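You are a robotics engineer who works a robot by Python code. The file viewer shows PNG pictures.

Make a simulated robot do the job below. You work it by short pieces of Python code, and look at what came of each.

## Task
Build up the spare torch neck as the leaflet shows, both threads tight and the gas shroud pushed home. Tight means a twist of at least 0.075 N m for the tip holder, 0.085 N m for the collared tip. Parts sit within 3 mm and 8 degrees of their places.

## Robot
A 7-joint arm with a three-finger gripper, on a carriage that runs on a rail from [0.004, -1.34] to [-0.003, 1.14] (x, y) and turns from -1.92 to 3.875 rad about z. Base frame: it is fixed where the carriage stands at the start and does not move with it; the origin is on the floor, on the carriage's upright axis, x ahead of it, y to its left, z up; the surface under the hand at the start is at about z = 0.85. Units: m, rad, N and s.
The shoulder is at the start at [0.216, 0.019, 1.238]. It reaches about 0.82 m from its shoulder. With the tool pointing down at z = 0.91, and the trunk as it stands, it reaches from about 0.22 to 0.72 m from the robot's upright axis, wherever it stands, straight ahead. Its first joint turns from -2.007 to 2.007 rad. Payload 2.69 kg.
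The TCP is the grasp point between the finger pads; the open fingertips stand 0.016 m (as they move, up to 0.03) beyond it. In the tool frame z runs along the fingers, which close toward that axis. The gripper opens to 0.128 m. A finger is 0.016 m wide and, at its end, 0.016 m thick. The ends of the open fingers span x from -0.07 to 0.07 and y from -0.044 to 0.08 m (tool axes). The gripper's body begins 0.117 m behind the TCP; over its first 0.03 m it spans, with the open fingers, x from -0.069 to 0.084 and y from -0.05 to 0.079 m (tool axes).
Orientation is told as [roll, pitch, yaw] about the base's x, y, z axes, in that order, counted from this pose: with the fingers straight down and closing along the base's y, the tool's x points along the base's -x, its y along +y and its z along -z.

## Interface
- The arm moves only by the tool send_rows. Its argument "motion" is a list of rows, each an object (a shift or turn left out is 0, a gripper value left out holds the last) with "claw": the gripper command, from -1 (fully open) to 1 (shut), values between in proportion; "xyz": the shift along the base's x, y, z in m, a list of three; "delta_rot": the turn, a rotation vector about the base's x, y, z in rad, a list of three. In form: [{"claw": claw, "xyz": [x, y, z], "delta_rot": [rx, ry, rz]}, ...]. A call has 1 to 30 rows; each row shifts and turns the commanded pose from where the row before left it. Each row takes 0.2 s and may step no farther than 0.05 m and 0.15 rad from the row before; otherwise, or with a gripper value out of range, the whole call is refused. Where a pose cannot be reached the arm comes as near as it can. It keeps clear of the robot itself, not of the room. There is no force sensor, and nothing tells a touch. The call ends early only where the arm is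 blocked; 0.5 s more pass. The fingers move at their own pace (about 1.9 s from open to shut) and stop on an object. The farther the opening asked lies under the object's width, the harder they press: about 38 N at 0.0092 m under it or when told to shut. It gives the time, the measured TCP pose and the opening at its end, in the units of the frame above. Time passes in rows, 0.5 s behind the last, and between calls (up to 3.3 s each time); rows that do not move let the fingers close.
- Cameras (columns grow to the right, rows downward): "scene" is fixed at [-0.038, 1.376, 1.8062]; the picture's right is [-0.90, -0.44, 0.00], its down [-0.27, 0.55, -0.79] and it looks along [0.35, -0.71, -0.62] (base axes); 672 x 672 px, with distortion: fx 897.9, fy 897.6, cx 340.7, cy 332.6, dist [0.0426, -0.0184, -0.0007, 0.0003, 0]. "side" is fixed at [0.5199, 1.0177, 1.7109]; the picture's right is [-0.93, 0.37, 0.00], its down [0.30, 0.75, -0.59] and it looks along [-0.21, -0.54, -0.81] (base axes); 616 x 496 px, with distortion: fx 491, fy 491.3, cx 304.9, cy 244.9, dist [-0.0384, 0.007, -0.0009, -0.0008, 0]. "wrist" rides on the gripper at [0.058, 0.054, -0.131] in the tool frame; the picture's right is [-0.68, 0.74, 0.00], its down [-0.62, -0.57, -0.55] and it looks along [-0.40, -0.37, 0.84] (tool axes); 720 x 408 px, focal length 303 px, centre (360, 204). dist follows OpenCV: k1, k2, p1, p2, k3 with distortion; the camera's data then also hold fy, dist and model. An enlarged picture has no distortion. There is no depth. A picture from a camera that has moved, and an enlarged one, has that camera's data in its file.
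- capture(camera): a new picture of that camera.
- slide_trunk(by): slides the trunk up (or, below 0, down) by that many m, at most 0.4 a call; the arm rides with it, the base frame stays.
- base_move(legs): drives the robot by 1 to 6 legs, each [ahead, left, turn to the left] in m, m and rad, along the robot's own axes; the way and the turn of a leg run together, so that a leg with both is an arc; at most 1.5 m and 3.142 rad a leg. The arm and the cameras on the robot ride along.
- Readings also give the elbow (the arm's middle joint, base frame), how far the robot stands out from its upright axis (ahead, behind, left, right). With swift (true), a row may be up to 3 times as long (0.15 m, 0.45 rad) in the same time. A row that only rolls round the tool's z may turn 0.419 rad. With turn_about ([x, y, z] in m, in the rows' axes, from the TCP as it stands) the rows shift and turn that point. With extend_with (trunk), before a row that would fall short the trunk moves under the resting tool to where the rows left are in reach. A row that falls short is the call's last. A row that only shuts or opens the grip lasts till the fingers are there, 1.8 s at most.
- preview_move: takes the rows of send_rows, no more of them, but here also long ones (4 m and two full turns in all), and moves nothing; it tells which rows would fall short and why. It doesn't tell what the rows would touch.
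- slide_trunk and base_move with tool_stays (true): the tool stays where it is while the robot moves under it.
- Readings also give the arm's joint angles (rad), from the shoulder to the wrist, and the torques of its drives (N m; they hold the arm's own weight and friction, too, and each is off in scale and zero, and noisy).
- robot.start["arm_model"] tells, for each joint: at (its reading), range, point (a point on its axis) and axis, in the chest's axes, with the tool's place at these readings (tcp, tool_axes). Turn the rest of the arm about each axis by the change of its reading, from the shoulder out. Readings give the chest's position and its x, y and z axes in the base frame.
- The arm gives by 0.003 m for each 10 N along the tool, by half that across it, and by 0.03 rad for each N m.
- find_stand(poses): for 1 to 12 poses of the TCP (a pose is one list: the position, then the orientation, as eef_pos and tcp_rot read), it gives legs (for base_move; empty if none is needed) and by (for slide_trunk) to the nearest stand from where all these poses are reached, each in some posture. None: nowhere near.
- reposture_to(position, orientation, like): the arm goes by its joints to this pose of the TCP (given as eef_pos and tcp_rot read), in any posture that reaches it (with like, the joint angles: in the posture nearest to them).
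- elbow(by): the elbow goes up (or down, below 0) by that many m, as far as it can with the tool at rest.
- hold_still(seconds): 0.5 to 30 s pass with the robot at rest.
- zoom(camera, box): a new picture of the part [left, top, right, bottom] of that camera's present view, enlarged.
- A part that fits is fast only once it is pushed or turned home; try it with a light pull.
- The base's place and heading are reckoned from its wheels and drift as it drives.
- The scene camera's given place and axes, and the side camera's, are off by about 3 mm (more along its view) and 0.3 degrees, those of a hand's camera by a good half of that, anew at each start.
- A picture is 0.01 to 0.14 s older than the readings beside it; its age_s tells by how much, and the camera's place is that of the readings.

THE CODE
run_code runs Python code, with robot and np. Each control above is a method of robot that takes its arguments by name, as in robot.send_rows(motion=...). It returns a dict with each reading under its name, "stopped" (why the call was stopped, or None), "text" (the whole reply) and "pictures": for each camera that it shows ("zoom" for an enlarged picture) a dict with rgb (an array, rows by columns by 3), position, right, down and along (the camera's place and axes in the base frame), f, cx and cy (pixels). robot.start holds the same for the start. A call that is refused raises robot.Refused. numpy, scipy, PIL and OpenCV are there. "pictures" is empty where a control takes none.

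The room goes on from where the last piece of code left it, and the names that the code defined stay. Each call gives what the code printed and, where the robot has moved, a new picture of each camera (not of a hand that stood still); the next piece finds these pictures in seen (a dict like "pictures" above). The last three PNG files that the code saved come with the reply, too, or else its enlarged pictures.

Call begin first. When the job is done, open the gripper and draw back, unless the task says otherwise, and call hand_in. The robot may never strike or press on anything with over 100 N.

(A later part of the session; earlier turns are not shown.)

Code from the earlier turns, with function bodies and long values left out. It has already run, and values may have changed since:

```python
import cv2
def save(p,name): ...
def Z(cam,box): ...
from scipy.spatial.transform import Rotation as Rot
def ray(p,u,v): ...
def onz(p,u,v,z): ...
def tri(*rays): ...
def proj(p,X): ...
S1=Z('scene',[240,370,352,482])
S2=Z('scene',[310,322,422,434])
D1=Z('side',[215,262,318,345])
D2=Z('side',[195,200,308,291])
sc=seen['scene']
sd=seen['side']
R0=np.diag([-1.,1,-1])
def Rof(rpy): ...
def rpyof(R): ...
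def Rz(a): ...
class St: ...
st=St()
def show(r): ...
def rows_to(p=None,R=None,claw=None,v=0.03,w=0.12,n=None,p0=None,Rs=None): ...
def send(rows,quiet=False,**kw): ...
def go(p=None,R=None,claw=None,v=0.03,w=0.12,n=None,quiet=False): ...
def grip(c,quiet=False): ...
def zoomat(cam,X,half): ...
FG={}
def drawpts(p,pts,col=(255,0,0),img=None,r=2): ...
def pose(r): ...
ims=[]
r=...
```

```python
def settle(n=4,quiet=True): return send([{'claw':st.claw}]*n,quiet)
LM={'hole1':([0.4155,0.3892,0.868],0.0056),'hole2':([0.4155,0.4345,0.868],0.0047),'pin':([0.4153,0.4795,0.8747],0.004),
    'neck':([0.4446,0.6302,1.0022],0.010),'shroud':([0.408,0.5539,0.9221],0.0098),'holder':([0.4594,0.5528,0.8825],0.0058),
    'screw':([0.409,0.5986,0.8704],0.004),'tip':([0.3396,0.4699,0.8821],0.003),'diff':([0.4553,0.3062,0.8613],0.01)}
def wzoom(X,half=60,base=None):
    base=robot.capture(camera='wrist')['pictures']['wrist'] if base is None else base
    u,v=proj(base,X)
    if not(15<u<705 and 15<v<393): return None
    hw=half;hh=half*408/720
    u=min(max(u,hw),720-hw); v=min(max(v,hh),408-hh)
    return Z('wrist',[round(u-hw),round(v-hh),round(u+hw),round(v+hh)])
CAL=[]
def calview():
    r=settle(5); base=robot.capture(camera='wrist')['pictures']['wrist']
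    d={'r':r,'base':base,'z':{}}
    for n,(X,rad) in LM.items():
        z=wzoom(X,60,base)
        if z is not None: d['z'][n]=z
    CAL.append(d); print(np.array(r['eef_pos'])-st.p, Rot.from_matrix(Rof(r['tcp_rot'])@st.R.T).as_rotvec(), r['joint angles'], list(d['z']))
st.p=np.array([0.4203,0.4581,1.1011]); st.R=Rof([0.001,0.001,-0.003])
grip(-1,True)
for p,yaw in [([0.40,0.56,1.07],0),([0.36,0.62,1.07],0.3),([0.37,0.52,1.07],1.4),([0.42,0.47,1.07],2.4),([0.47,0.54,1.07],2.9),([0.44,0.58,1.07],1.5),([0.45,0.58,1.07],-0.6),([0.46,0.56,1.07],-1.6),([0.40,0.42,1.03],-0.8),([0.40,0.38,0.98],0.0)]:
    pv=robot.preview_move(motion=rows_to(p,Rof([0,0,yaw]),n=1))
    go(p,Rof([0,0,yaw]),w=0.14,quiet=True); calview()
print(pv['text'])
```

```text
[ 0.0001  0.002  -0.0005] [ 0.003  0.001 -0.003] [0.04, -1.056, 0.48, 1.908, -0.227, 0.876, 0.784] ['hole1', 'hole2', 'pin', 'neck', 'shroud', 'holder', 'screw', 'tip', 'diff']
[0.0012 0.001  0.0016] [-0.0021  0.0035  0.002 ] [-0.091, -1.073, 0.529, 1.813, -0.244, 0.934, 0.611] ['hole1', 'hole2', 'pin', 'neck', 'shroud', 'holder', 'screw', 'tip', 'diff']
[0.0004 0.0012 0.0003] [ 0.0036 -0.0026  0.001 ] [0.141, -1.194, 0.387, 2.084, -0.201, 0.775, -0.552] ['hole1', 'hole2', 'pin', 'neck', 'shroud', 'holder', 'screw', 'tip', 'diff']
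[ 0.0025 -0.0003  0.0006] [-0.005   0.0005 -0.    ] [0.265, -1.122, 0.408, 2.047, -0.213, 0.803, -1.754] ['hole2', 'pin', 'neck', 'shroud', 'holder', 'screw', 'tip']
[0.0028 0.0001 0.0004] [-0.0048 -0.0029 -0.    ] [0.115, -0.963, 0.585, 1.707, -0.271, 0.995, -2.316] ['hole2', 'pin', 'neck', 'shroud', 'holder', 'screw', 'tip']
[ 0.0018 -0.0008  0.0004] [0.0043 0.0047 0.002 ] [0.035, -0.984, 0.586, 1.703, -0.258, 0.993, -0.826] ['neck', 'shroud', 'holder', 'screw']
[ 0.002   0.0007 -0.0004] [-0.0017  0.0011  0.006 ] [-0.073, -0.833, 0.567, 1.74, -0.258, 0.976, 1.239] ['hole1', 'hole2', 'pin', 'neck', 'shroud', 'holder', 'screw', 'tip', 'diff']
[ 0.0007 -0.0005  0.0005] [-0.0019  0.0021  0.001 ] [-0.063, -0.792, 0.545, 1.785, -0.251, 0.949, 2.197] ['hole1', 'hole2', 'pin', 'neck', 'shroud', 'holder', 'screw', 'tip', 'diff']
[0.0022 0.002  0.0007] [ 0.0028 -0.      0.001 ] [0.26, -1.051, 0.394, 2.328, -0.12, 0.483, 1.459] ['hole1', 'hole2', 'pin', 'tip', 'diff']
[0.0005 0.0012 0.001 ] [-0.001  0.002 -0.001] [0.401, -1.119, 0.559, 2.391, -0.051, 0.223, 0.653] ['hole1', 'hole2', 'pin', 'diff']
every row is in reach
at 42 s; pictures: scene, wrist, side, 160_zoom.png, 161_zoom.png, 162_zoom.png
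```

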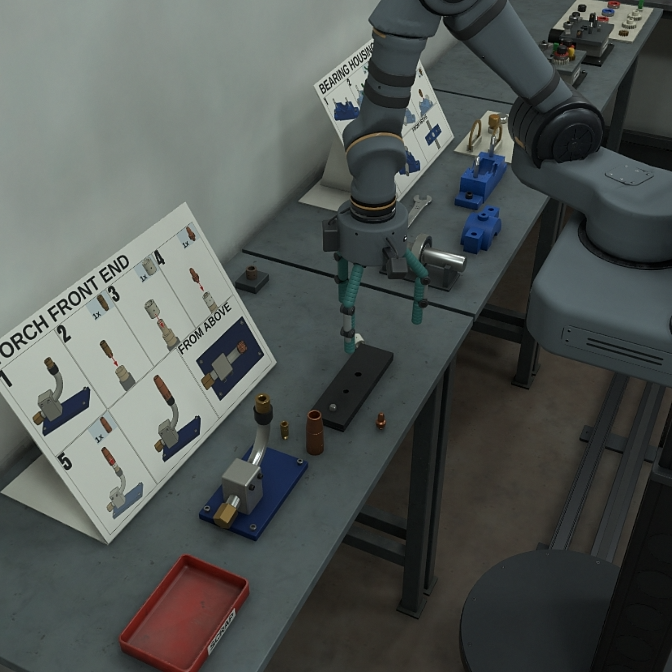

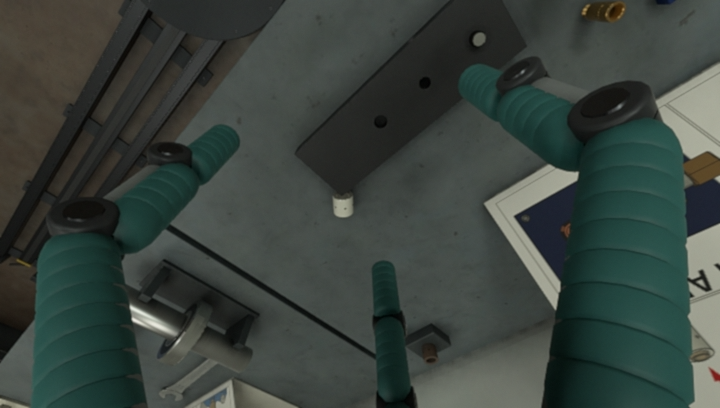

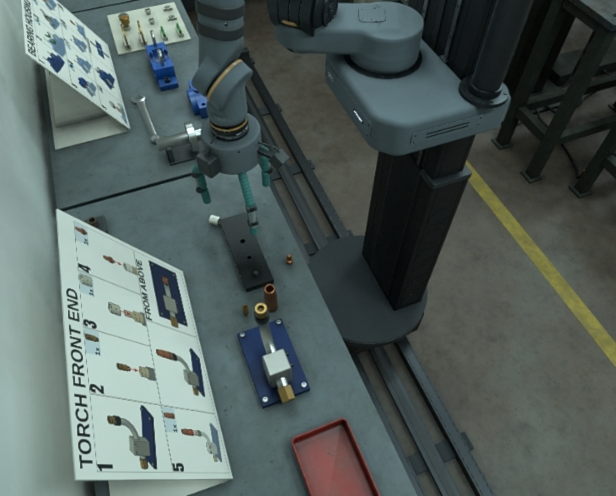

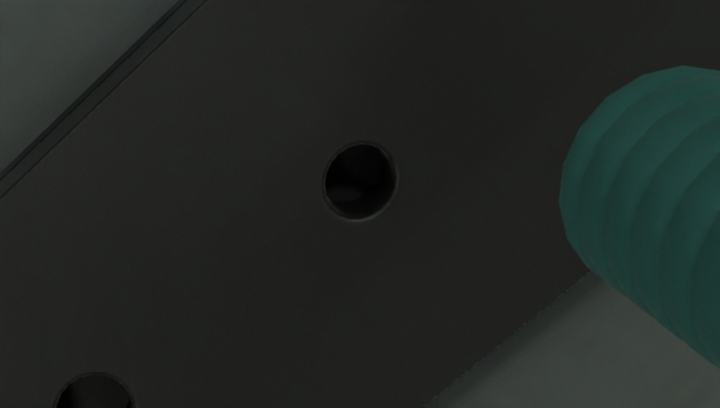

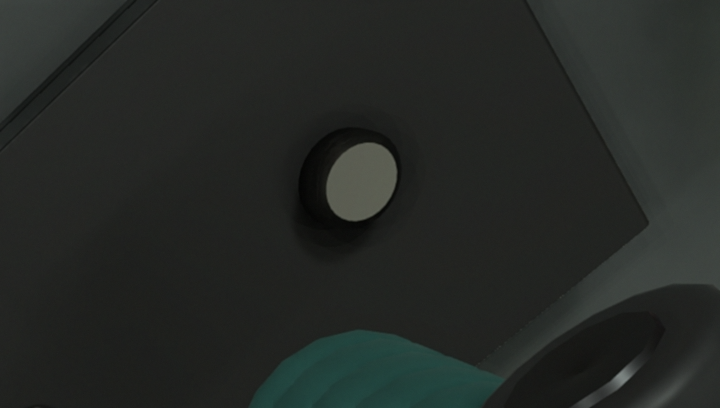

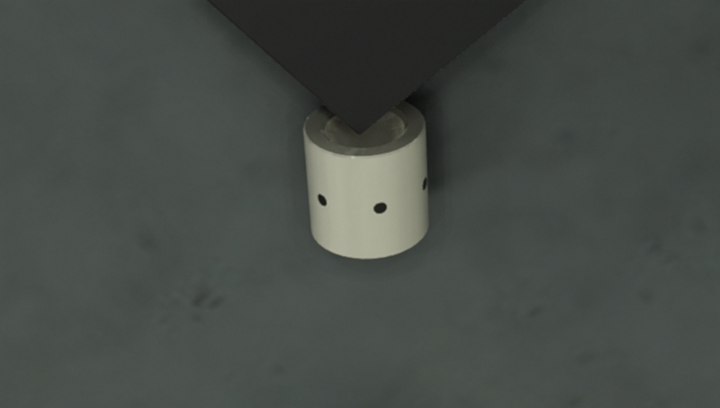

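```python
from scipy import ndimage as ndi
from scipy.optimize import least_squares, minimize
TH=np.linspace(0,2*np.pi,72,endpoint=False)
def circ(X,rad,ax=None):
    if ax is None: e1,e2=np.array([1.,0,0]),np.array([0,1.,0])
    else:
        ax=np.array(ax)/np.linalg.norm(ax); e1=np.cross(ax,[0.3,1,0.1]);e1/=np.linalg.norm(e1);e2=np.cross(ax,e1)
    return np.array(X)+rad*(np.outer(np.cos(TH),e1)+np.outer(np.sin(TH),e2))
def fitcirc(p,X,rad,sign=0,search=0.005,dr=0.0005,ax=None):
    im=np.log(ndi.gaussian_filter(p['rgb'].astype(float),(1,1,0))+12)
    gx=np.stack([ndi.sobel(im[...,k],1) for k in range(3)],-1)/8; gy=np.stack([ndi.sobel(im[...,k],0) for k in range(3)],-1)/8
    c0=proj(p,X); mmpx=np.dot(np.array(X)-p['position'],p['along'])/p['f']
    def shape(r):
        q=proj(p,circ(X,r,ax))-c0; t=np.roll(q,-1,0)-np.roll(q,1,0); n=np.stack([t[:,1],-t[:,0]],1); n/=np.linalg.norm(n,axis=1)[:,None]
        if np.sum(n*q)<0:n=-n
        return q,n
    def score(C,q,n):
        pts=C[:,None,:]+q[None]; co=[pts[...,1],pts[...,0]]
        g=np.stack([ndi.map_coordinates(gx[...,k],co,order=1)*n[:,0]+ndi.map_coordinates(gy[...,k],co,order=1)*n[:,1] for k in range(3)],-1)
        g=np.linalg.norm(g,axis=-1)/1.73 if sign==0 else sign*g.mean(-1)
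        return (np.sign(g)*np.sqrt(np.abs(g))).mean(1)
    S=int(search/mmpx); gr=np.arange(-S,S+1,1.5); C=c0+np.stack(np.meshgrid(gr,gr),-1).reshape(-1,2)
    best=None
    for r in (rad-dr/2,rad,rad+dr/2):
        q,n=shape(r); s=score(C,q,n); i=s.argmax()
        if best is None or s[i]>best[0]: best=(s[i],C[i],r)
    o=minimize(lambda x:-score(x[None,:2],*shape(x[2]*mmpx))[0],[*best[1],best[2]/mmpx],method='Nelder-Mead',options={'initial_simplex':np.array([*best[1],best[2]/mmpx])+np.vstack([np.zeros(3),np.eye(3)*0.7]),'xatol':0.02})
    return o.x[:2],o.x[2]*mmpx,-o.fun,o.x[:2]+shape(o.x[2]*mmpx)[0]
def crop(p,c,pts=None,h=70,out=140):
    s=out/(2*h); M=np.array([[s,0,out/2-s*c[0]],[0,s,out/2-s*c[1]]])
    im=cv2.warpAffine(p['rgb'],M,(out,out),flags=cv2.INTER_CUBIC)
    if pts is not None:
        for u,v in (np.atleast_2d(pts)-c)*s+out/2: cv2.circle(im,(int(u*16),int(v*16)),12,(255,0,0),-1,cv2.LINE_AA,4)
    return im
names=['hole1','hole2','pin','neck','shroud','holder']
SG={'hole1':1,'hole2':1,'pin':-1,'neck':0,'shroud':0,'holder':0}
views=[d['z'] for d in CAL]+[{'hole1':S2,'hole2':S2,'pin':S2,'neck':S1,'shroud':S1,'holder':S1},{'hole1':D2,'hole2':D2,'pin':D1,'neck':D1,'shroud':D1,'holder':D1}]
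OBS={};M=np.zeros((140*6,140*12,3),np.uint8)
for i,z in enumerate(views):
    for j,n in enumerate(names):
        if n in z:
            c,rr,s,pts=fitcirc(z[n],*LM[n],SG[n],search=0.006)
            OBS[i,n]=(z[n],c,rr,s)
            im=crop(z[n],c,pts[::3],h=max(35,1.4*np.abs(pts-c).max()))
            cv2.putText(im,'%d %.1f %.2f'%(i,rr*1000,s),(2,12),0,0.4,(255,255,0),1)
            M[140*j:140*j+140,140*i:140*i+140]=im
save(M,'a.png')
```

```text
at 42 s; pictures: a.png
```

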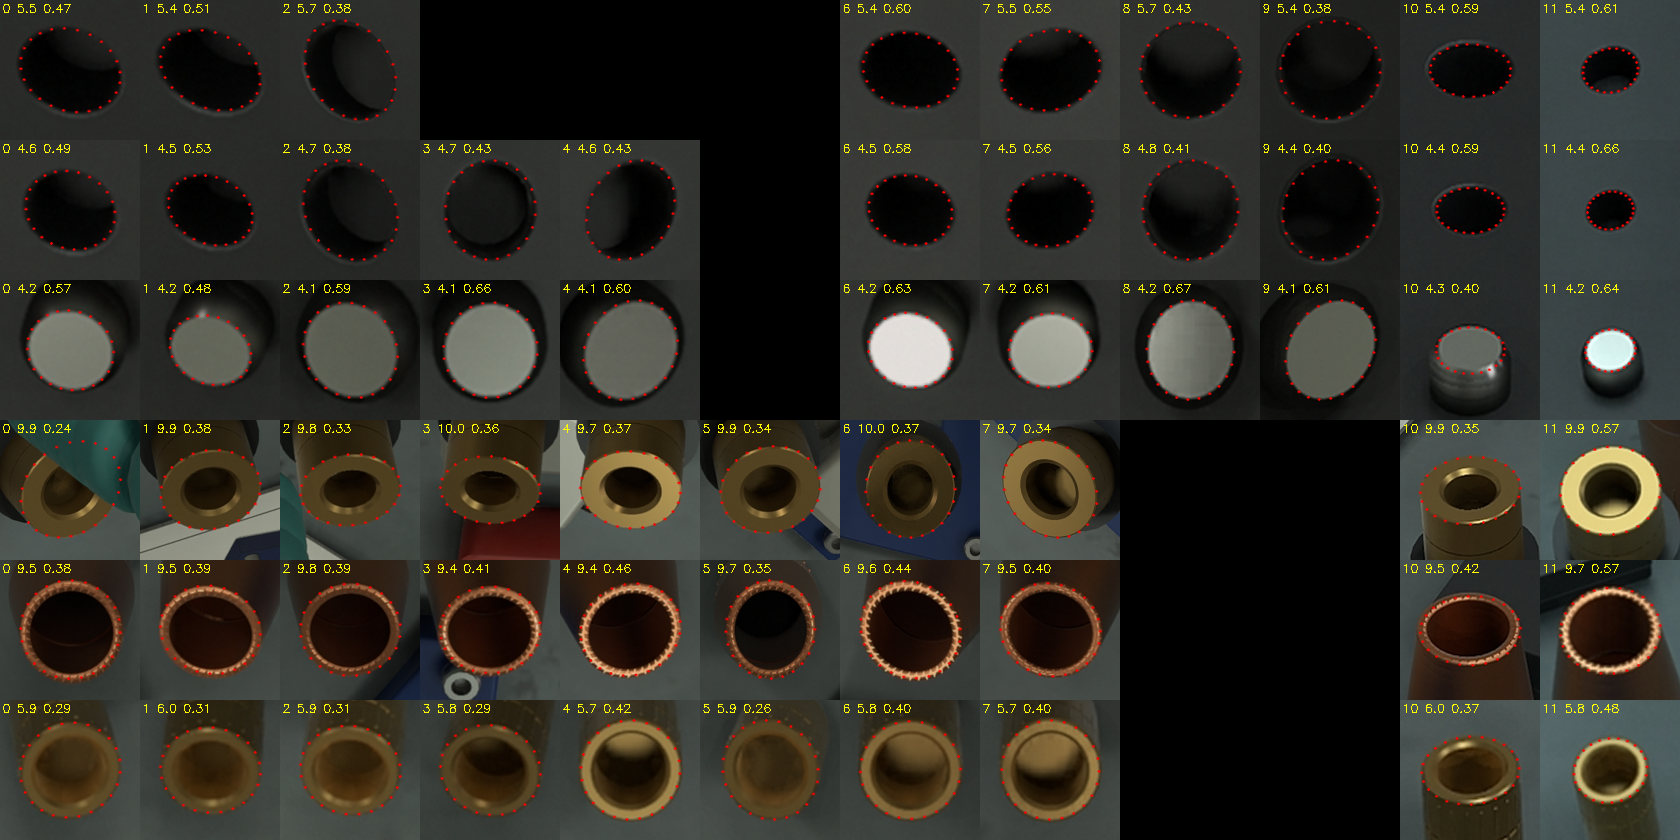

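```python
def camR(p):
    R=np.stack([p['right'],p['down'],p['along']],1); u,s,vt=np.linalg.svd(R); return u@vt
def adj(p,d,e=None,tcp=None):
    R=camR(p); pos=np.array(p['position'])+R@d[:3]; R=R@Rot.from_rotvec(d[3:6]).as_matrix()
    if e is not None:
        E=Rot.from_rotvec(e[3:]).as_matrix(); pos=tcp+E@(pos-tcp)+e[:3]; R=E@R
    q=dict(p); q.update(position=pos,right=R[:,0],down=R[:,1],along=R[:,2]); return q
NV=len(CAL)
def res(x,ret=False):
    out=[];det={}
    L=x[18:36].reshape(6,3); E=x[36:].reshape(NV,6)
    for (i,n),(p,c,rr,s) in OBS.items():
        if (i,n)==(0,'neck'): continue
        q=adj(p,x[:6],E[i],np.array(CAL[i]['r']['eef_pos'])) if i<NV else adj(p,x[6:12] if i==NV else x[12:18])
        X=L[names.index(n)]; mm=np.dot(X-q['position'],q['along'])/q['f']
        e=(proj(q,X)-c)*mm; det[i,n]=e; out+=list(e/0.00015)
    out+=list(x[:3]/0.0018)+list(x[3:6]/0.003)
    for k in (6,12): out+=list(x[k:k+3]/np.array([0.003,0.003,0.006]))+list(x[k+3:k+6]/0.0053)
    out+=list((E/np.array([0.0004]*3+[0.002]*3)).ravel())
    return det if ret else np.array(out)
x0=np.concatenate([np.zeros(18),np.ravel([LM[n][0] for n in names]),np.zeros(NV*6)])
o=least_squares(res,x0,x_scale=0.001,loss='soft_l1')
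x=o.x; print(o.cost,len(o.fun)); print(x[:18].reshape(3,6)*1000)
cov=np.linalg.inv(o.jac.T@o.jac); sd_=np.sqrt(np.diag(cov))
for j,n in enumerate(names): print(n,x[18+3*j:21+3*j],sd_[18+3*j:21+3*j]*1000)
print(x[36:].reshape(NV,6)*1000)
d=res(x,True); print('rms mm',np.sqrt(np.mean(np.square(list(d.values()))))*1000)
CORR={'wrist':x[:6].copy(),'scene':x[6:12].copy(),'side':x[12:18].copy()}
L={n:x[18+3*j:21+3*j].copy() for j,n in enumerate(names)}
```

```text
18.358287619276254 198
[[-0.5689  0.5045 -0.1311 -0.5621  1.6823 -1.2124]
 [-0.6106  2.8118 -2.7888 -3.1166 -1.3787 -3.1506]
 [ 3.1254  0.0444 -0.6774  0.4086 -0.0748 -1.6677]]
hole1 [0.4142 0.3919 0.8643] [0.3064 0.5255 2.1166]
hole2 [0.414  0.4369 0.8642] [0.2582 0.3893 2.0617]
pin [0.4139 0.4819 0.8712] [0.2265 0.2983 2.0143]
neck [0.4431 0.6325 0.9981] [0.2523 0.3145 1.7989]
shroud [0.4062 0.556  0.9177] [0.2131 0.2343 1.9111]
holder [0.4581 0.5547 0.8774] [0.2401 0.2588 1.9954]
[[ 0.1558 -0.3324 -0.064  -1.2523  0.2131  0.1408]
 [-0.0945 -0.1168 -0.0476  0.0458  0.0991 -0.505 ]
 [-0.0567 -0.0456  0.6041 -0.2916 -0.6448  0.504 ]
 [-0.3457  0.4429  0.4202  2.8165 -0.2905  1.7443]
 [ 0.2963 -0.1472 -0.2556 -1.6136  0.0592 -2.6883]
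 [ 0.002   0.0005 -0.0646  0.6145 -0.2645 -0.1406]
 [ 0.2902 -0.2561 -0.1305  1.6735 -0.7805  1.3858]
 [ 0.1403  0.5256 -0.0079  0.0364 -0.3506 -0.1708]
 [-0.0459 -0.3453 -0.0098 -1.1063  0.1536  0.319 ]
 [-0.3378  0.8706 -0.0732  1.4356  0.9268 -0.1722]]
rms mm 0.054678076493225605
at 42 s; pictures: none, as the robot has not moved
```

```python
for n in names: LM[n]=(L[n],LM[n][1])
def Rv(v): return Rot.from_rotvec(v).as_matrix()
def pv(p,R):
    r=robot.preview_move(motion=rows_to(p,R,n=1)); return r['text']
T=[([0.38,0.45,1.03],Rv(np.array([0.8987,0.4386,0])*0.66)@Rof([0,0,0.45])),
   ([0.38,0.46,1.03],Rv([0.6,0,0])@Rof([0,0,2.2])),
   ([0.40,0.44,1.03],Rv([-0.35,-0.45,0])@Rof([0,0,0.0]))]
print(T[0][1])
for p,R in T: print(pv(p,R))
go([0.38,0.42,1.03],quiet=True)
go(*T[0],quiet=True); calview()
FT={}
for c in (0.6,0.8):
    r=grip(c); FT[c]=(r,zoomat('scene',np.array(r['eef_pos']),56),zoomat('side',np.array(r['eef_pos']),51))
save(np.hstack([FT[c][1]['rgb'] for c in FT]),'a.png')
```

```text
[[-0.9001 -0.3429 -0.2689]
 [-0.4357  0.7117  0.551 ]
 [ 0.0025  0.6131 -0.79  ]]
every row is in reach
every row is in reach
every row is in reach
[ 0.002   0.0002 -0.0007] [ 0.0019 -0.004   0.0002] [0.949, -1.415, 0.719, 2.011, 0.876, 0.88, -1.185] ['hole1', 'hole2', 'pin', 'neck', 'shroud', 'holder', 'screw', 'tip', 'diff']
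t 47.4 pos [0.3821 0.4502 1.0297] rot [ 0.66  -0.004  0.451] open 0.0249 stop None
   q [ 0.949 -1.415  0.719  2.012  0.874  0.88  -1.183] tau [  0.41  -0.34 -11.66  -2.83   0.41   1.02  -0.14]
t 48.0 pos [0.3821 0.4502 1.0297] rot [ 0.66  -0.004  0.451] open 0.0124 stop None
   q [ 0.949 -1.415  0.717  2.012  0.874  0.88  -1.183] tau [  0.53  -0.26 -11.65  -2.93   0.41   1.03  -0.17]
at 48 s; pictures: scene, wrist, side, a.png
```

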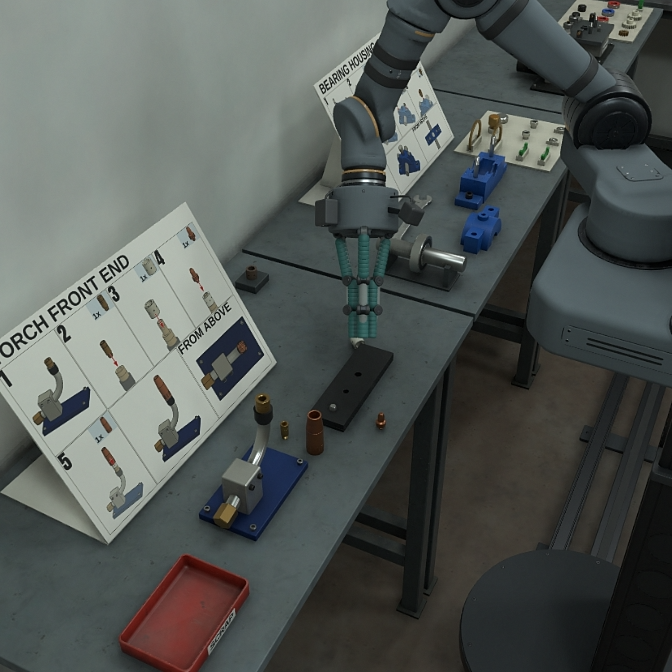

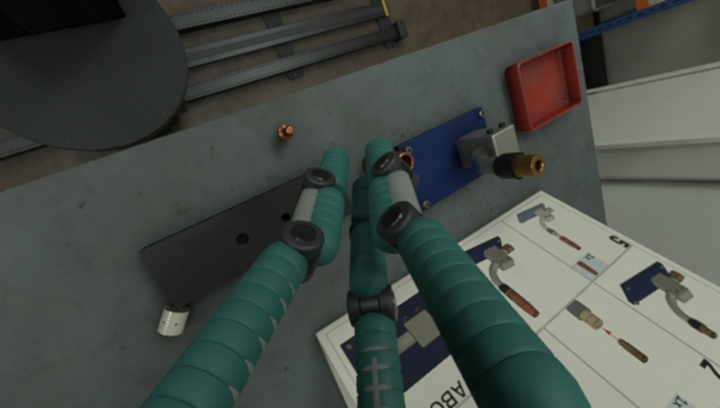

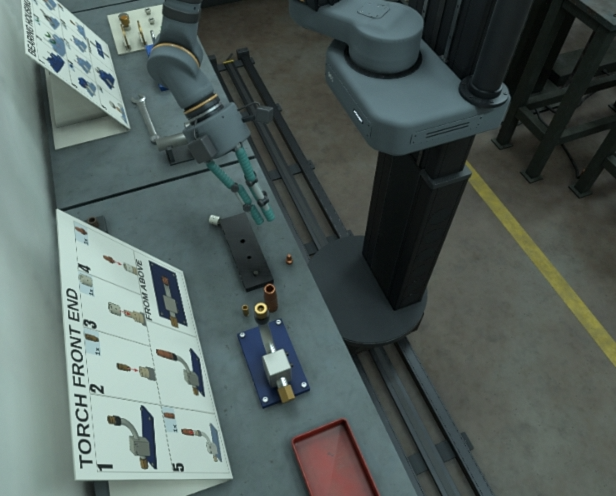

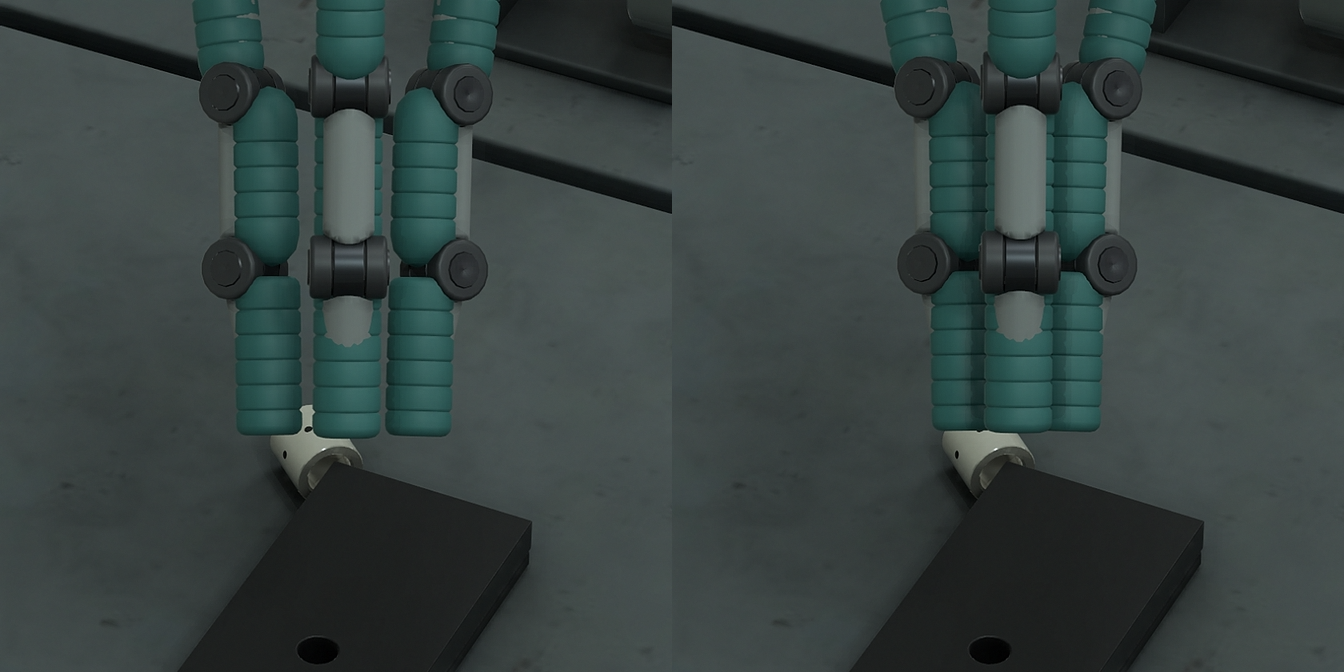

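```python
grip(-1,True)
go(T[1][0]+np.array([0,-0.02,0.02]),T[1][1],quiet=True); calview()
go([0.39,0.44,1.06],Rof([0,0,1.0]),quiet=True)
go(*T[2],quiet=True); calview()
views=[d['z'] for d in CAL]+views[-2:]
OBS={};M=np.zeros((140*3,140*6,3),np.uint8)
for i,z in enumerate(views):
    for j,n in enumerate(names):
        if n in z:
            c,rr,s,pts=fitcirc(z[n],*LM[n],SG[n],search=0.006 if i<13 else 0.009)
            OBS[i,n]=(z[n],c,rr,s)
            if 10<=i<13:
                im=crop(z[n],c,pts[::3],h=max(35,1.4*np.abs(pts-c).max()))
                cv2.putText(im,'%d %.1f %.2f'%(i,rr*1000,s),(2,12),0,0.4,(255,255,0),1)
                M[140*(i-10):140*(i-9),140*j:140*j+140]=im
            if i>=13: print(i,n,c,rr,s)
save(M,'a.png')
```

```text
[ 0.0032  0.0008 -0.0003] [-0.0017  0.0018  0.0007] [1.511, -2.005, 0.663, 1.929, 1.004, 0.663, -2.906] ['pin', 'neck', 'shroud', 'holder', 'screw']
[0.0011 0.0011 0.0019] [-0.0012  0.003   0.0007] [0.464, -1.796, 0.688, 2.002, -0.979, 0.99, 1.653] ['hole1', 'diff']
13 hole1 [287.576  313.9206] 0.005342953366340524 0.5846465878441853
13 hole2 [214.3623 415.8153] 0.004387281649492393 0.5932010711110254
13 pin [137.5094 502.5268] 0.004262413401161805 0.4057381495044776
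13 neck [133.2764 169.7856] 0.009892197518457872 0.3534377860120543
13 shroud [446.8909 270.6095] 0.009523630551265053 0.42326864205192644
13 holder [264.7618 321.7858] 0.005980337811591093 0.37330815175293247
14 hole1 [259.4044 225.8446] 0.005384185884646998 0.6109507459205115
14 hole2 [294.5811 313.5875] 0.0043906705152305355 0.6646425016893834
14 pin [242.4981  63.7205] 0.0042468742322003036 0.6363945583800904
14 neck [273.3329 277.1972] 0.009897607668919537 0.5685445014249532
14 shroud [326.429  161.2254] 0.009721292565594886 0.5764870137516325
14 holder [179.4887 273.0422] 0.005853371914828028 0.47864696976486204
at 61 s; pictures: scene, wrist, side, a.png
```

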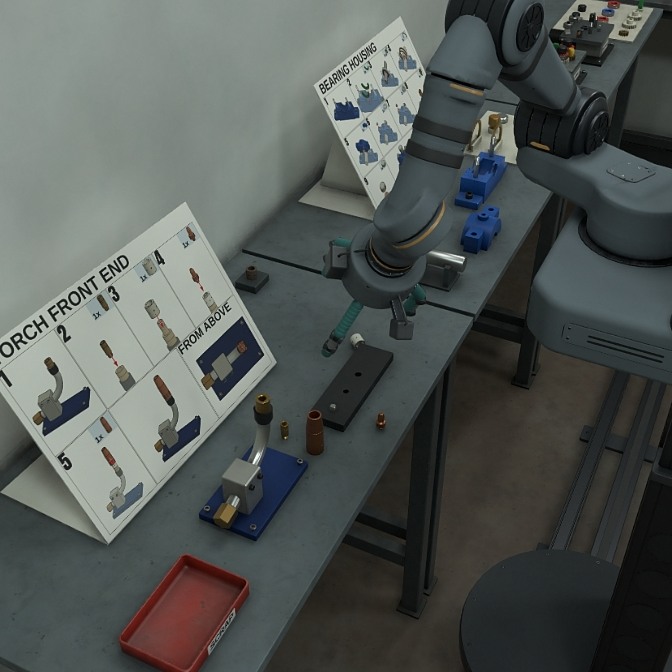

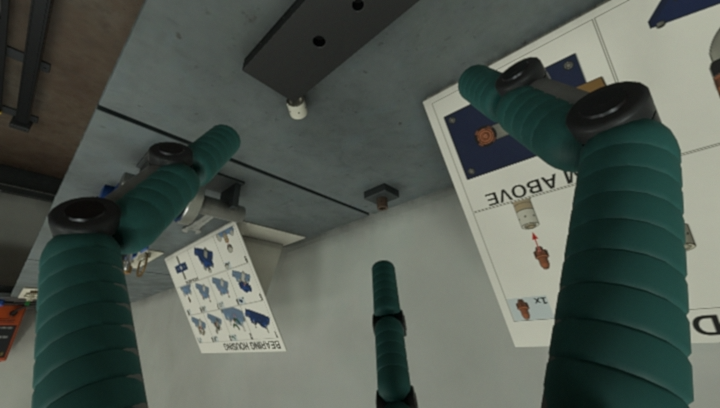

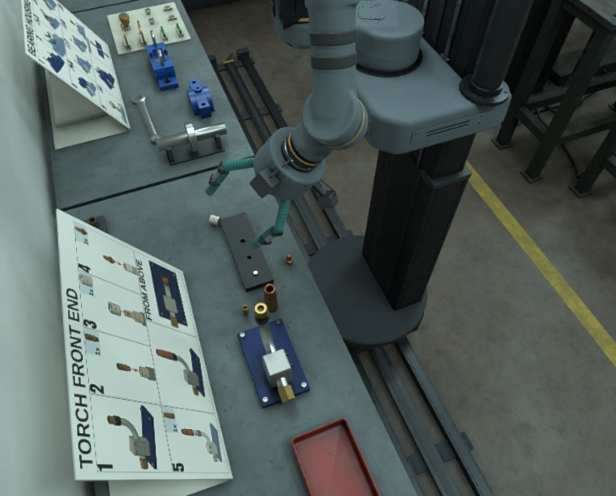

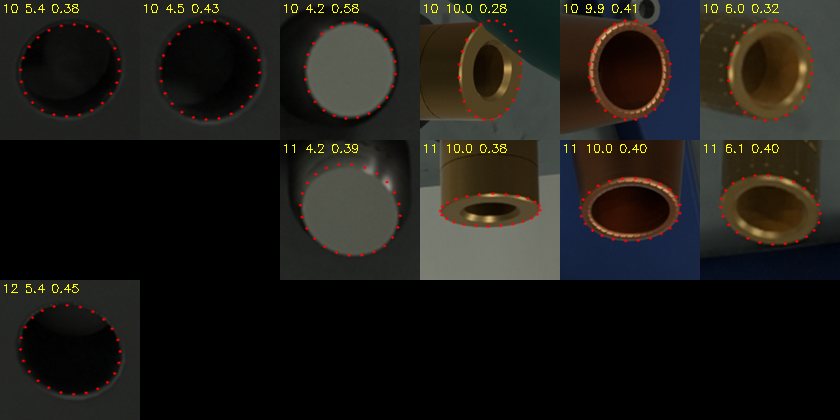

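```python
NV=len(CAL)
x0=np.concatenate([np.zeros(18),np.ravel([LM[n][0] for n in names]),np.zeros(NV*6)])
o=least_squares(res,x0,x_scale=0.001,loss='soft_l1')
x=o.x; print(o.cost,len(o.fun)); print(x[:18].reshape(3,6)*1000)
cov=np.linalg.inv(o.jac.T@o.jac); sd_=np.sqrt(np.diag(cov))
for j,n in enumerate(names): print(n,x[18+3*j:21+3*j],sd_[18+3*j:21+3*j]*1000)
print(x[36:].reshape(NV,6)[-4:]*1000)
d=res(x,True); print('rms mm',np.sqrt(np.mean(np.square(list(d.values()))))*1000)
CORR={'wrist':x[:6].copy(),'scene':x[6:12].copy(),'side':x[12:18].copy()}
L={n:x[18+3*j:21+3*j].copy() for j,n in enumerate(names)}
def cc(p,cam): return adj(p,CORR[cam])
cS1,cS2,cD1,cD2=cc(S1,'scene'),cc(S2,'scene'),cc(D1,'side'),cc(D2,'side')
for n,a,b in [('tip',(cS2,427,548),(cD2,512,304)),('c1',(cS2,502,184),(cD2,275,68)),('c2',(cS2,203,620),(cD2,428,434)),('c2b',(cS2,201,660),(cD2,430,455)),('c3',(cS2,305,125),(cD2,136,108)),('diff',(cS2,286,115),(cD2,108,112))]:
    X,e=tri(ray(*a),ray(*b));L[n]=X;print(n,X,np.array(e)*1000)
# fingertips
for c,pts in ((0.6,[(269,435),(418,436),(346,437.5)]),(0.8,[(964-672,431),(1069-672,431),(1018-672,432)])):
    r=FT[c][0];p,R=pose(r);cam=cc(FT[c][1],'scene');rad=r['opening']/2+0.008
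    for (u,v),y in zip(pts,(-rad/2,-rad/2,rad)):
        o_,d_=ray(cam,u,v);o_=R.T@(o_-p);d_=R.T@d_
        print(c,rad,(o_+d_*(y-o_[1])/d_[1])*1000)
go([0.42,0.50,1.06],Rof([0,0,0]))
```

```text
23.543658204520334 238
[[-0.4177  1.5008 -1.7756 -0.9186  1.4348 -1.3364]
 [-1.3969  2.2638 -2.8177 -2.366  -0.822  -3.4811]
 [ 3.2173 -0.0058 -1.2659  1.5629 -0.2572 -1.5843]]
hole1 [0.4142 0.3919 0.8665] [0.2656 0.3843 0.7559]
hole2 [0.414  0.4369 0.8664] [0.2261 0.2919 0.7147]
pin [0.4138 0.4819 0.8733] [0.1979 0.2343 0.6772]
neck [0.443  0.6325 1.    ] [0.233  0.3021 0.627 ]
shroud [0.4062 0.556  0.9199] [0.1887 0.2182 0.6437]
holder [0.4581 0.5546 0.8795] [0.218  0.2361 0.6871]
[[-0.3896  0.8561 -0.0245  1.4425  0.9529 -0.1413]
 [ 0.0559  0.118  -0.0637  1.0721 -0.3809  0.6528]
 [-0.0462 -0.334   0.1852  0.5272 -0.1916 -0.2758]
 [ 0.1317  0.1346 -0.0123  0.5638 -0.5312  0.1965]]
rms mm 0.06301732058839526
tip [0.3379 0.4727 0.8813] [0.0891 0.0891]
c1 [0.3845 0.3174 0.867 ] [0.1534 0.1534]
c2 [0.3839 0.5058 0.8653] [0.2492 0.2492]
c2b [0.3841 0.5066 0.8519] [0.359 0.359]
c3 [0.4436 0.3181 0.8676] [0.2968 0.2968]
diff [0.4539 0.3094 0.8605] [0.3422 0.3422]
0.6 0.02045 [-17.6297 -10.225   29.2015]
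0.6 0.02045 [ 18.1044 -10.225   29.1378]
0.6 0.02045 [ 0.1108 20.45   29.2264]
0.8 0.0142 [-12.1652  -7.1     28.1563]
0.8 0.0142 [12.954  -7.1    27.9429]
0.8 0.0142 [ 0.2484 14.2    28.0174]
t 62.5 pos [0.421  0.4998 1.0594] rot [0.002 0.007 0.   ] open 0.1276 stop None
   q [ 0.433 -1.367  0.562  1.827 -0.225  0.88   0.693] tau [  0.59  -0.48 -11.39  -4.44   0.03   0.    -0.21]
at 62 s; pictures: scene, wrist, side
```

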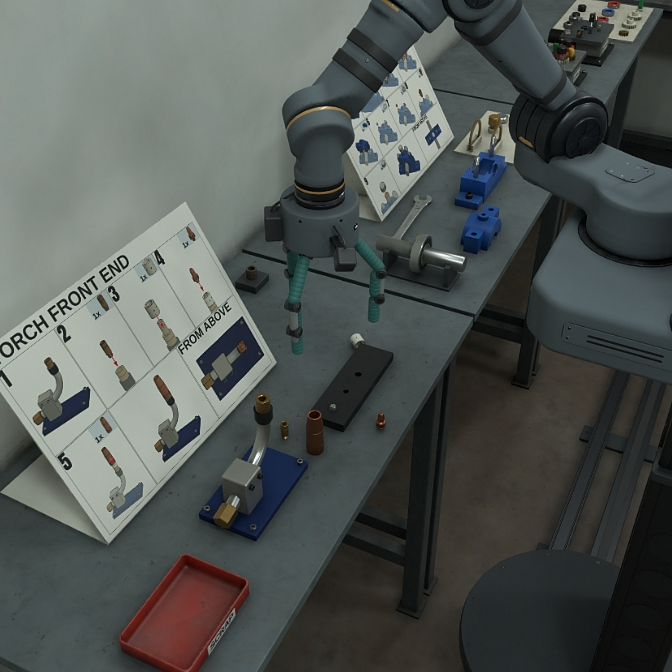

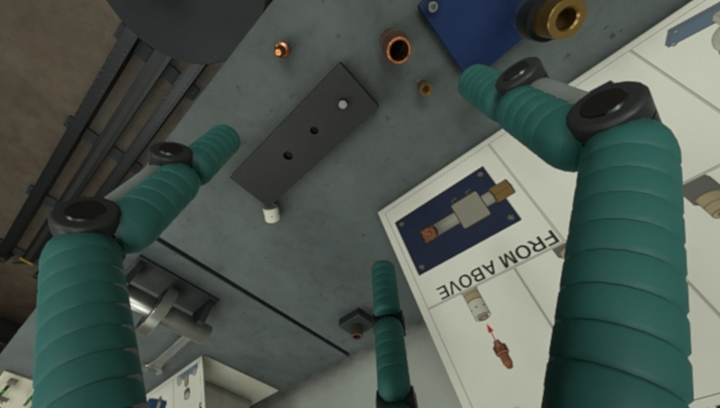

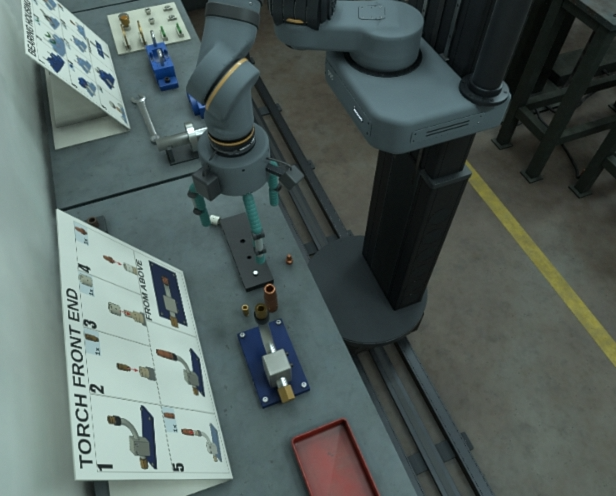

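```python
def goto(p,R=None,v=0.02,it=2,tol=0.0004,quiet=False,w=0.12):
    # move, then trim the command by the measured error
    p=np.array(p,float); R=st.Rt if R is None else R; st.Rt=R
    send(rows_to(p+st.off,st.Roff@R,v=v,w=w)+[{'claw':st.claw}]*3,True)
    for k in range(it):
        pm,Rm=pose(st.r); e=p-pm; er=Rot.from_matrix(R@Rm.T).as_rotvec()
        if np.abs(e).max()<tol and np.abs(er).max()<0.005: break
        if np.abs(e).max()>0.006: print('big err',e); break
        st.off=st.off+0.8*e; st.Roff=Rv(0.6*er)@st.Roff
        send(rows_to(p+st.off,st.Roff@R,v=v)+[{'claw':st.claw}]*3,True)
    if not quiet: show(st.r)
    return st.r
st.off=np.array([-0.0012,-0.0005,-0.0003]); st.Roff=np.eye(3); st.Rt=Rof([0,0,0])
def look(X,hs=56,hd=51,hw=60):
    V={'scene':cc(zoomat('scene',X,hs),'scene'),'side':cc(zoomat('side',X,hd),'side')}
    w=wzoom(X,hw)
    if w is not None: V['wrist']=cc(w,'wrist')
    return V
def panel(V,X,half=0.03,out=500,marks=None,name='a.png',gain=1.5):
    ims=[]
    for k,p in V.items():
        c=proj(p,X); mm=np.dot(np.array(X)-p['position'],p['along'])/p['f']
        q=dict(p); q['rgb']=np.clip(p['rgb'].astype(float)*gain,0,255).astype(np.uint8)
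        ims.append(crop(q,c,None if marks is None else proj(p,marks),h=half/mm,out=out))
    im=np.hstack(ims)
    if name: save(im,name)
    return im
def tipz(op): return np.interp(op,[0.0025,0.0124,0.025,0.04,0.063],[0.027,0.028,0.0291,0.0298,0.029])
def fingermarks(r):
    p,R=pose(r); rad=r['opening']/2+0.008
    return np.vstack([circ(p+R@np.array([rad*np.cos(a),rad*np.sin(a),tipz(r['opening'])]),0.008,R[:,2])[::4] for a in np.radians([90,210,330])])
grip(0.6,True)
H=L['holder']
goto([H[0],H[1],1.06],Rof([0,0,np.radians(30)]),it=0,quiet=True)
r=goto([H[0],H[1],0.915])
V=look(H); panel(V,H,marks=np.vstack([fingermarks(r),circ(H,0.006)[::4]]))
```

```text
t 70.0 pos [0.4575 0.5556 0.9149] rot [0.    0.    0.523] open 0.0259 stop None
   q [ 0.29  -1.218  1.033  1.583 -0.155  0.609  0.243] tau [  0.51  -0.32 -14.07  -3.51  -0.05   0.06  -0.18]
at 70 s; pictures: scene, wrist, side, a.png
```

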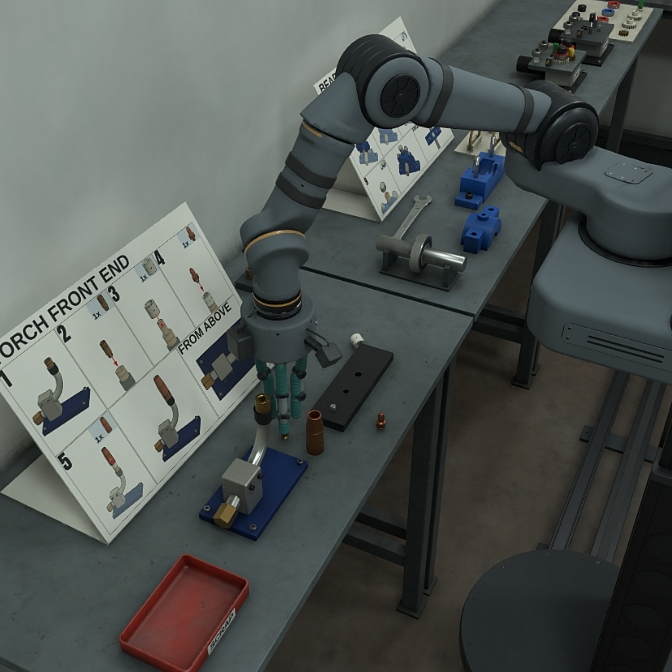

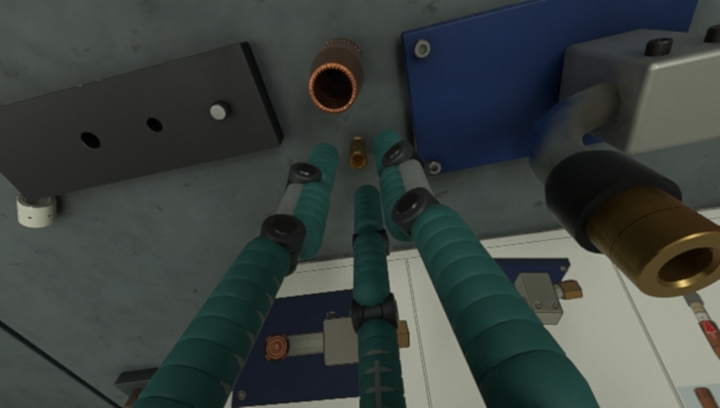

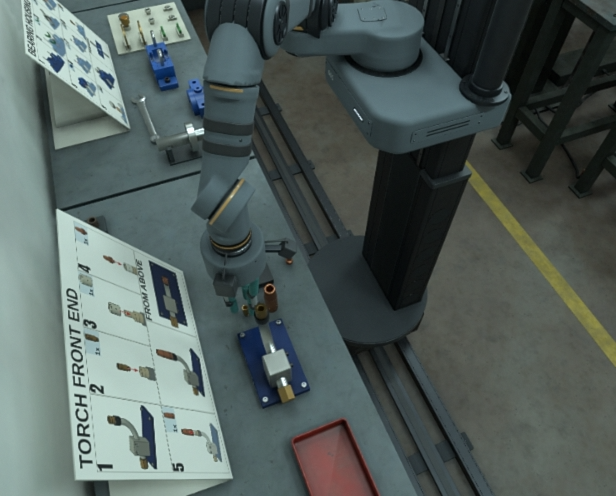

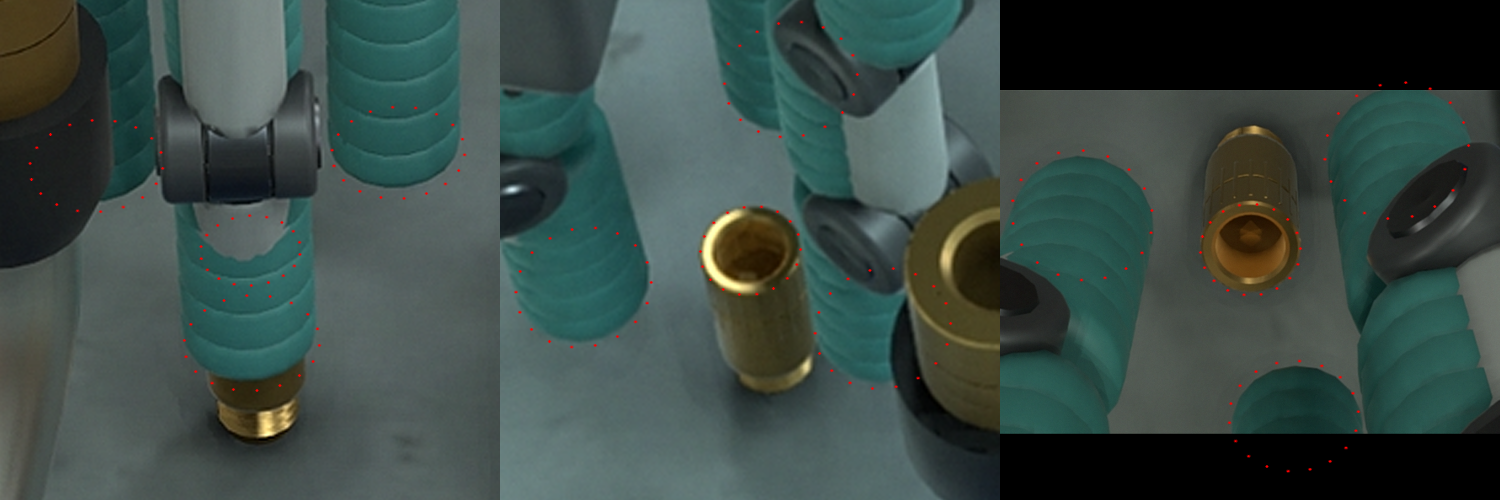

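```python
print(st.off,Rot.from_matrix(st.Roff).as_rotvec())
r=goto([H[0],H[1],0.8915],v=0.008,it=3); print(st.off)
for c in (0.68,0.76): grip(c,True)
V=look(H); im1=panel(V,H,marks=np.vstack([fingermarks(st.r),circ(H,0.006)[::4]]),half=0.025,out=400)
for c in (0.82,0.88,0.94,1.0): r=grip(c)
V=look(H); im2=panel(V,H,marks=np.vstack([fingermarks(r),circ(H,0.006)[::4]]),half=0.025,out=400)
save(np.vstack([im1,im2]),'a.png')
```

```text
[-0.0014  0.0001 -0.0017] [0.     0.     0.0007]
t 74.0 pos [0.4577 0.5541 0.8922] rot [0.002 0.    0.523] open 0.0259 stop None
   q [ 0.288 -1.215  1.093  1.566 -0.141  0.56   0.255] tau [  0.18  -0.2  -14.15  -3.4   -0.08   0.09  -0.15]
[-0.0017 -0.0008  0.    ]
t 75.8 pos [0.4576 0.5541 0.8922] rot [0.002 0.    0.523] open 0.012 stop None
   q [ 0.288 -1.215  1.093  1.566 -0.141  0.559  0.255] tau [  0.52  -0.17 -14.2   -3.25  -0.07   0.06  -0.19]
t 76.4 pos [0.4576 0.5541 0.8922] rot [0.002 0.    0.523] open 0.012 stop None
   q [ 0.288 -1.215  1.093  1.566 -0.14   0.559  0.255] tau [  0.46  -0.33 -14.13  -3.28  -0.05   0.05  -0.18]
t 77.0 pos [0.4577 0.5541 0.8921] rot [0.002 0.    0.523] open 0.0114 stop None
   q [ 0.288 -1.215  1.093  1.566 -0.14   0.559  0.255] tau [  0.46  -0.29 -14.17  -3.18  -0.05   0.06  -0.17]
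t 77.4 pos [0.4577 0.5541 0.8921] rot [0.002 0.    0.523] open 0.0114 stop None
   q [ 0.288 -1.215  1.093  1.566 -0.14   0.559  0.255] tau [  0.44  -0.24 -14.26  -3.26  -0.07   0.06  -0.16]
at 77 s; pictures: scene, wrist, side, a.png
```

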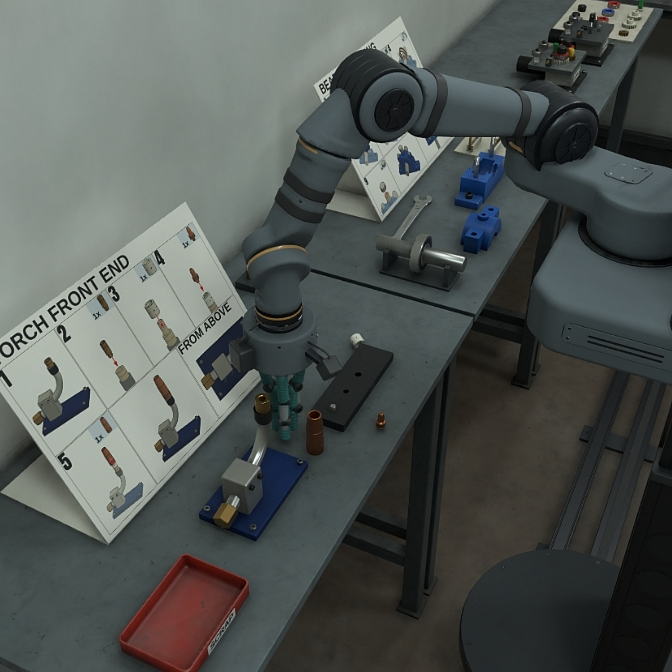

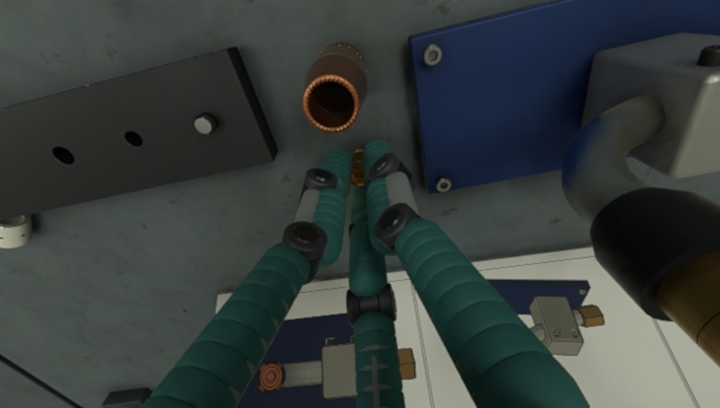

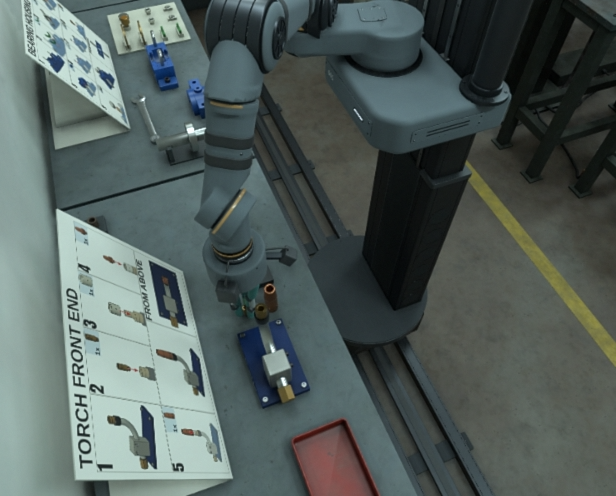

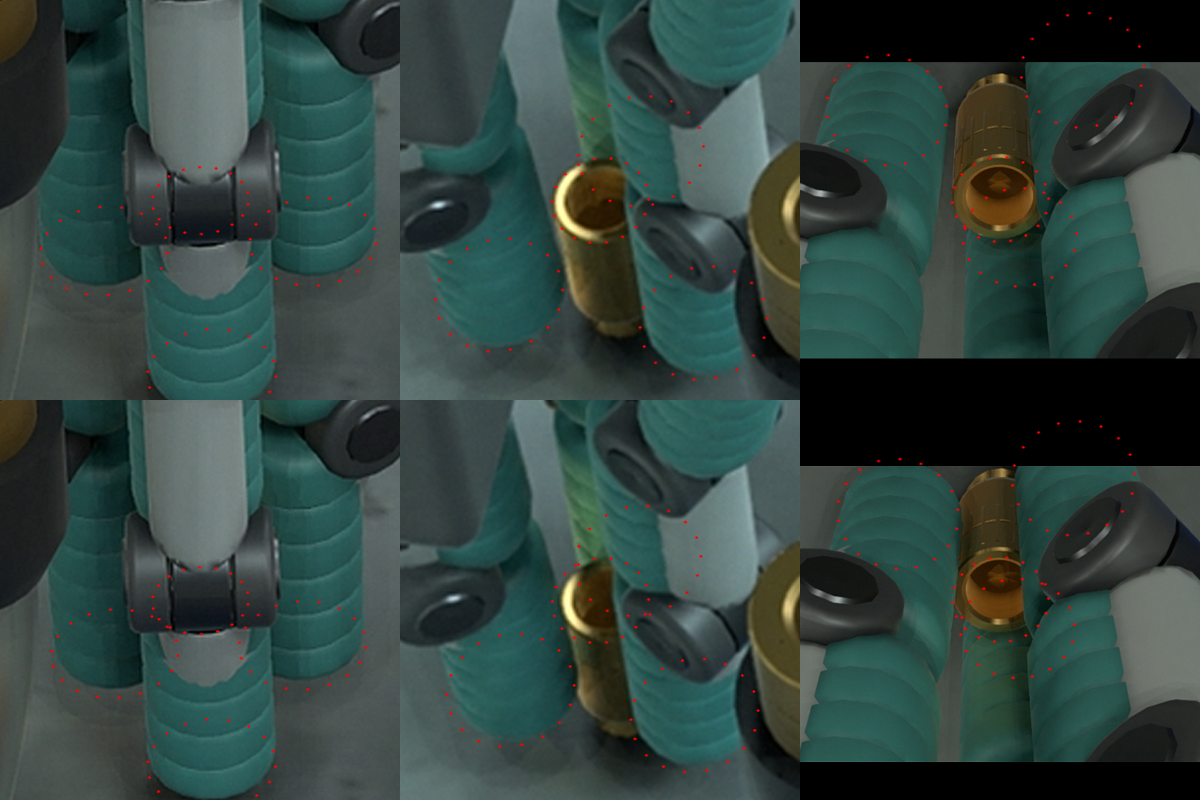

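```python
N=L['neck']
goto([H[0],H[1],0.93],v=0.01,it=0,quiet=True)
goto([H[0],H[1],1.075],it=0,quiet=True)
goto([H[0],H[1]+0.03,1.075],Rof([0,0,np.radians(110)]),it=0,quiet=True)
goto([N[0],N[1],1.075],Rof([0,0,np.radians(191)]),it=0,quiet=True)
r=goto([N[0],N[1],1.050],v=0.008,it=3)
def partmarks(r,spec):
    p,R=pose(r); return np.vstack([circ(p+R@np.array([0,0,z]),rad,R[:,2])[::4] for z,rad in spec])
V=look(N+[0,0,0.008]); panel(V,N+[0,0,0.008],marks=np.vstack([partmarks(r,[(0.0126,0.006),(0.034,0.006),(0.042,0.004)]),circ(N,0.01)[::4]]),half=0.02,out=600)
print(r['text'])
```

```text
t 90.9 pos [0.4427 0.6324 1.0502] rot [ 0.002  0.002 -2.947] open 0.0114 stop None
   q [ 0.017 -1.037  0.754  1.461 -0.297  1.086 -2.609] tau [ -0.05   0.06 -13.53  -5.26  -0.07   0.12  -0.22]
time_s: 90.9
eef_pos: [0.4427, 0.6324, 1.0502]
tcp_rot: [0.002, 0.002, -2.947]
opening: 0.0114
joint angles: [0.017, -1.037, 0.754, 1.461, -0.297, 1.086, -2.609]
joint torques: [-0.05, 0.06, -13.53, -5.26, -0.07, 0.12, -0.22]
elbow: [0.3322, 0.4586, 1.4425]
joints allow a turn about the tool's z of: [5.585, -0.349]
trunk travel left (down, up): [-0.875, 0.115]
robot x, y, heading: [0.0014, 0.2723, -0.004]
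stands out: [0.537, 0.219, 1.079, 1.822]
chest position: [-0.0018, 0.2718, 1.2569]
chest axes: [[1.0, -0.0033, 0.0], [0.0033, 1.0, 0.0], [0.0, 0.0, 1.0]]
at 91 s; pictures: scene, wrist, side, a.png
```

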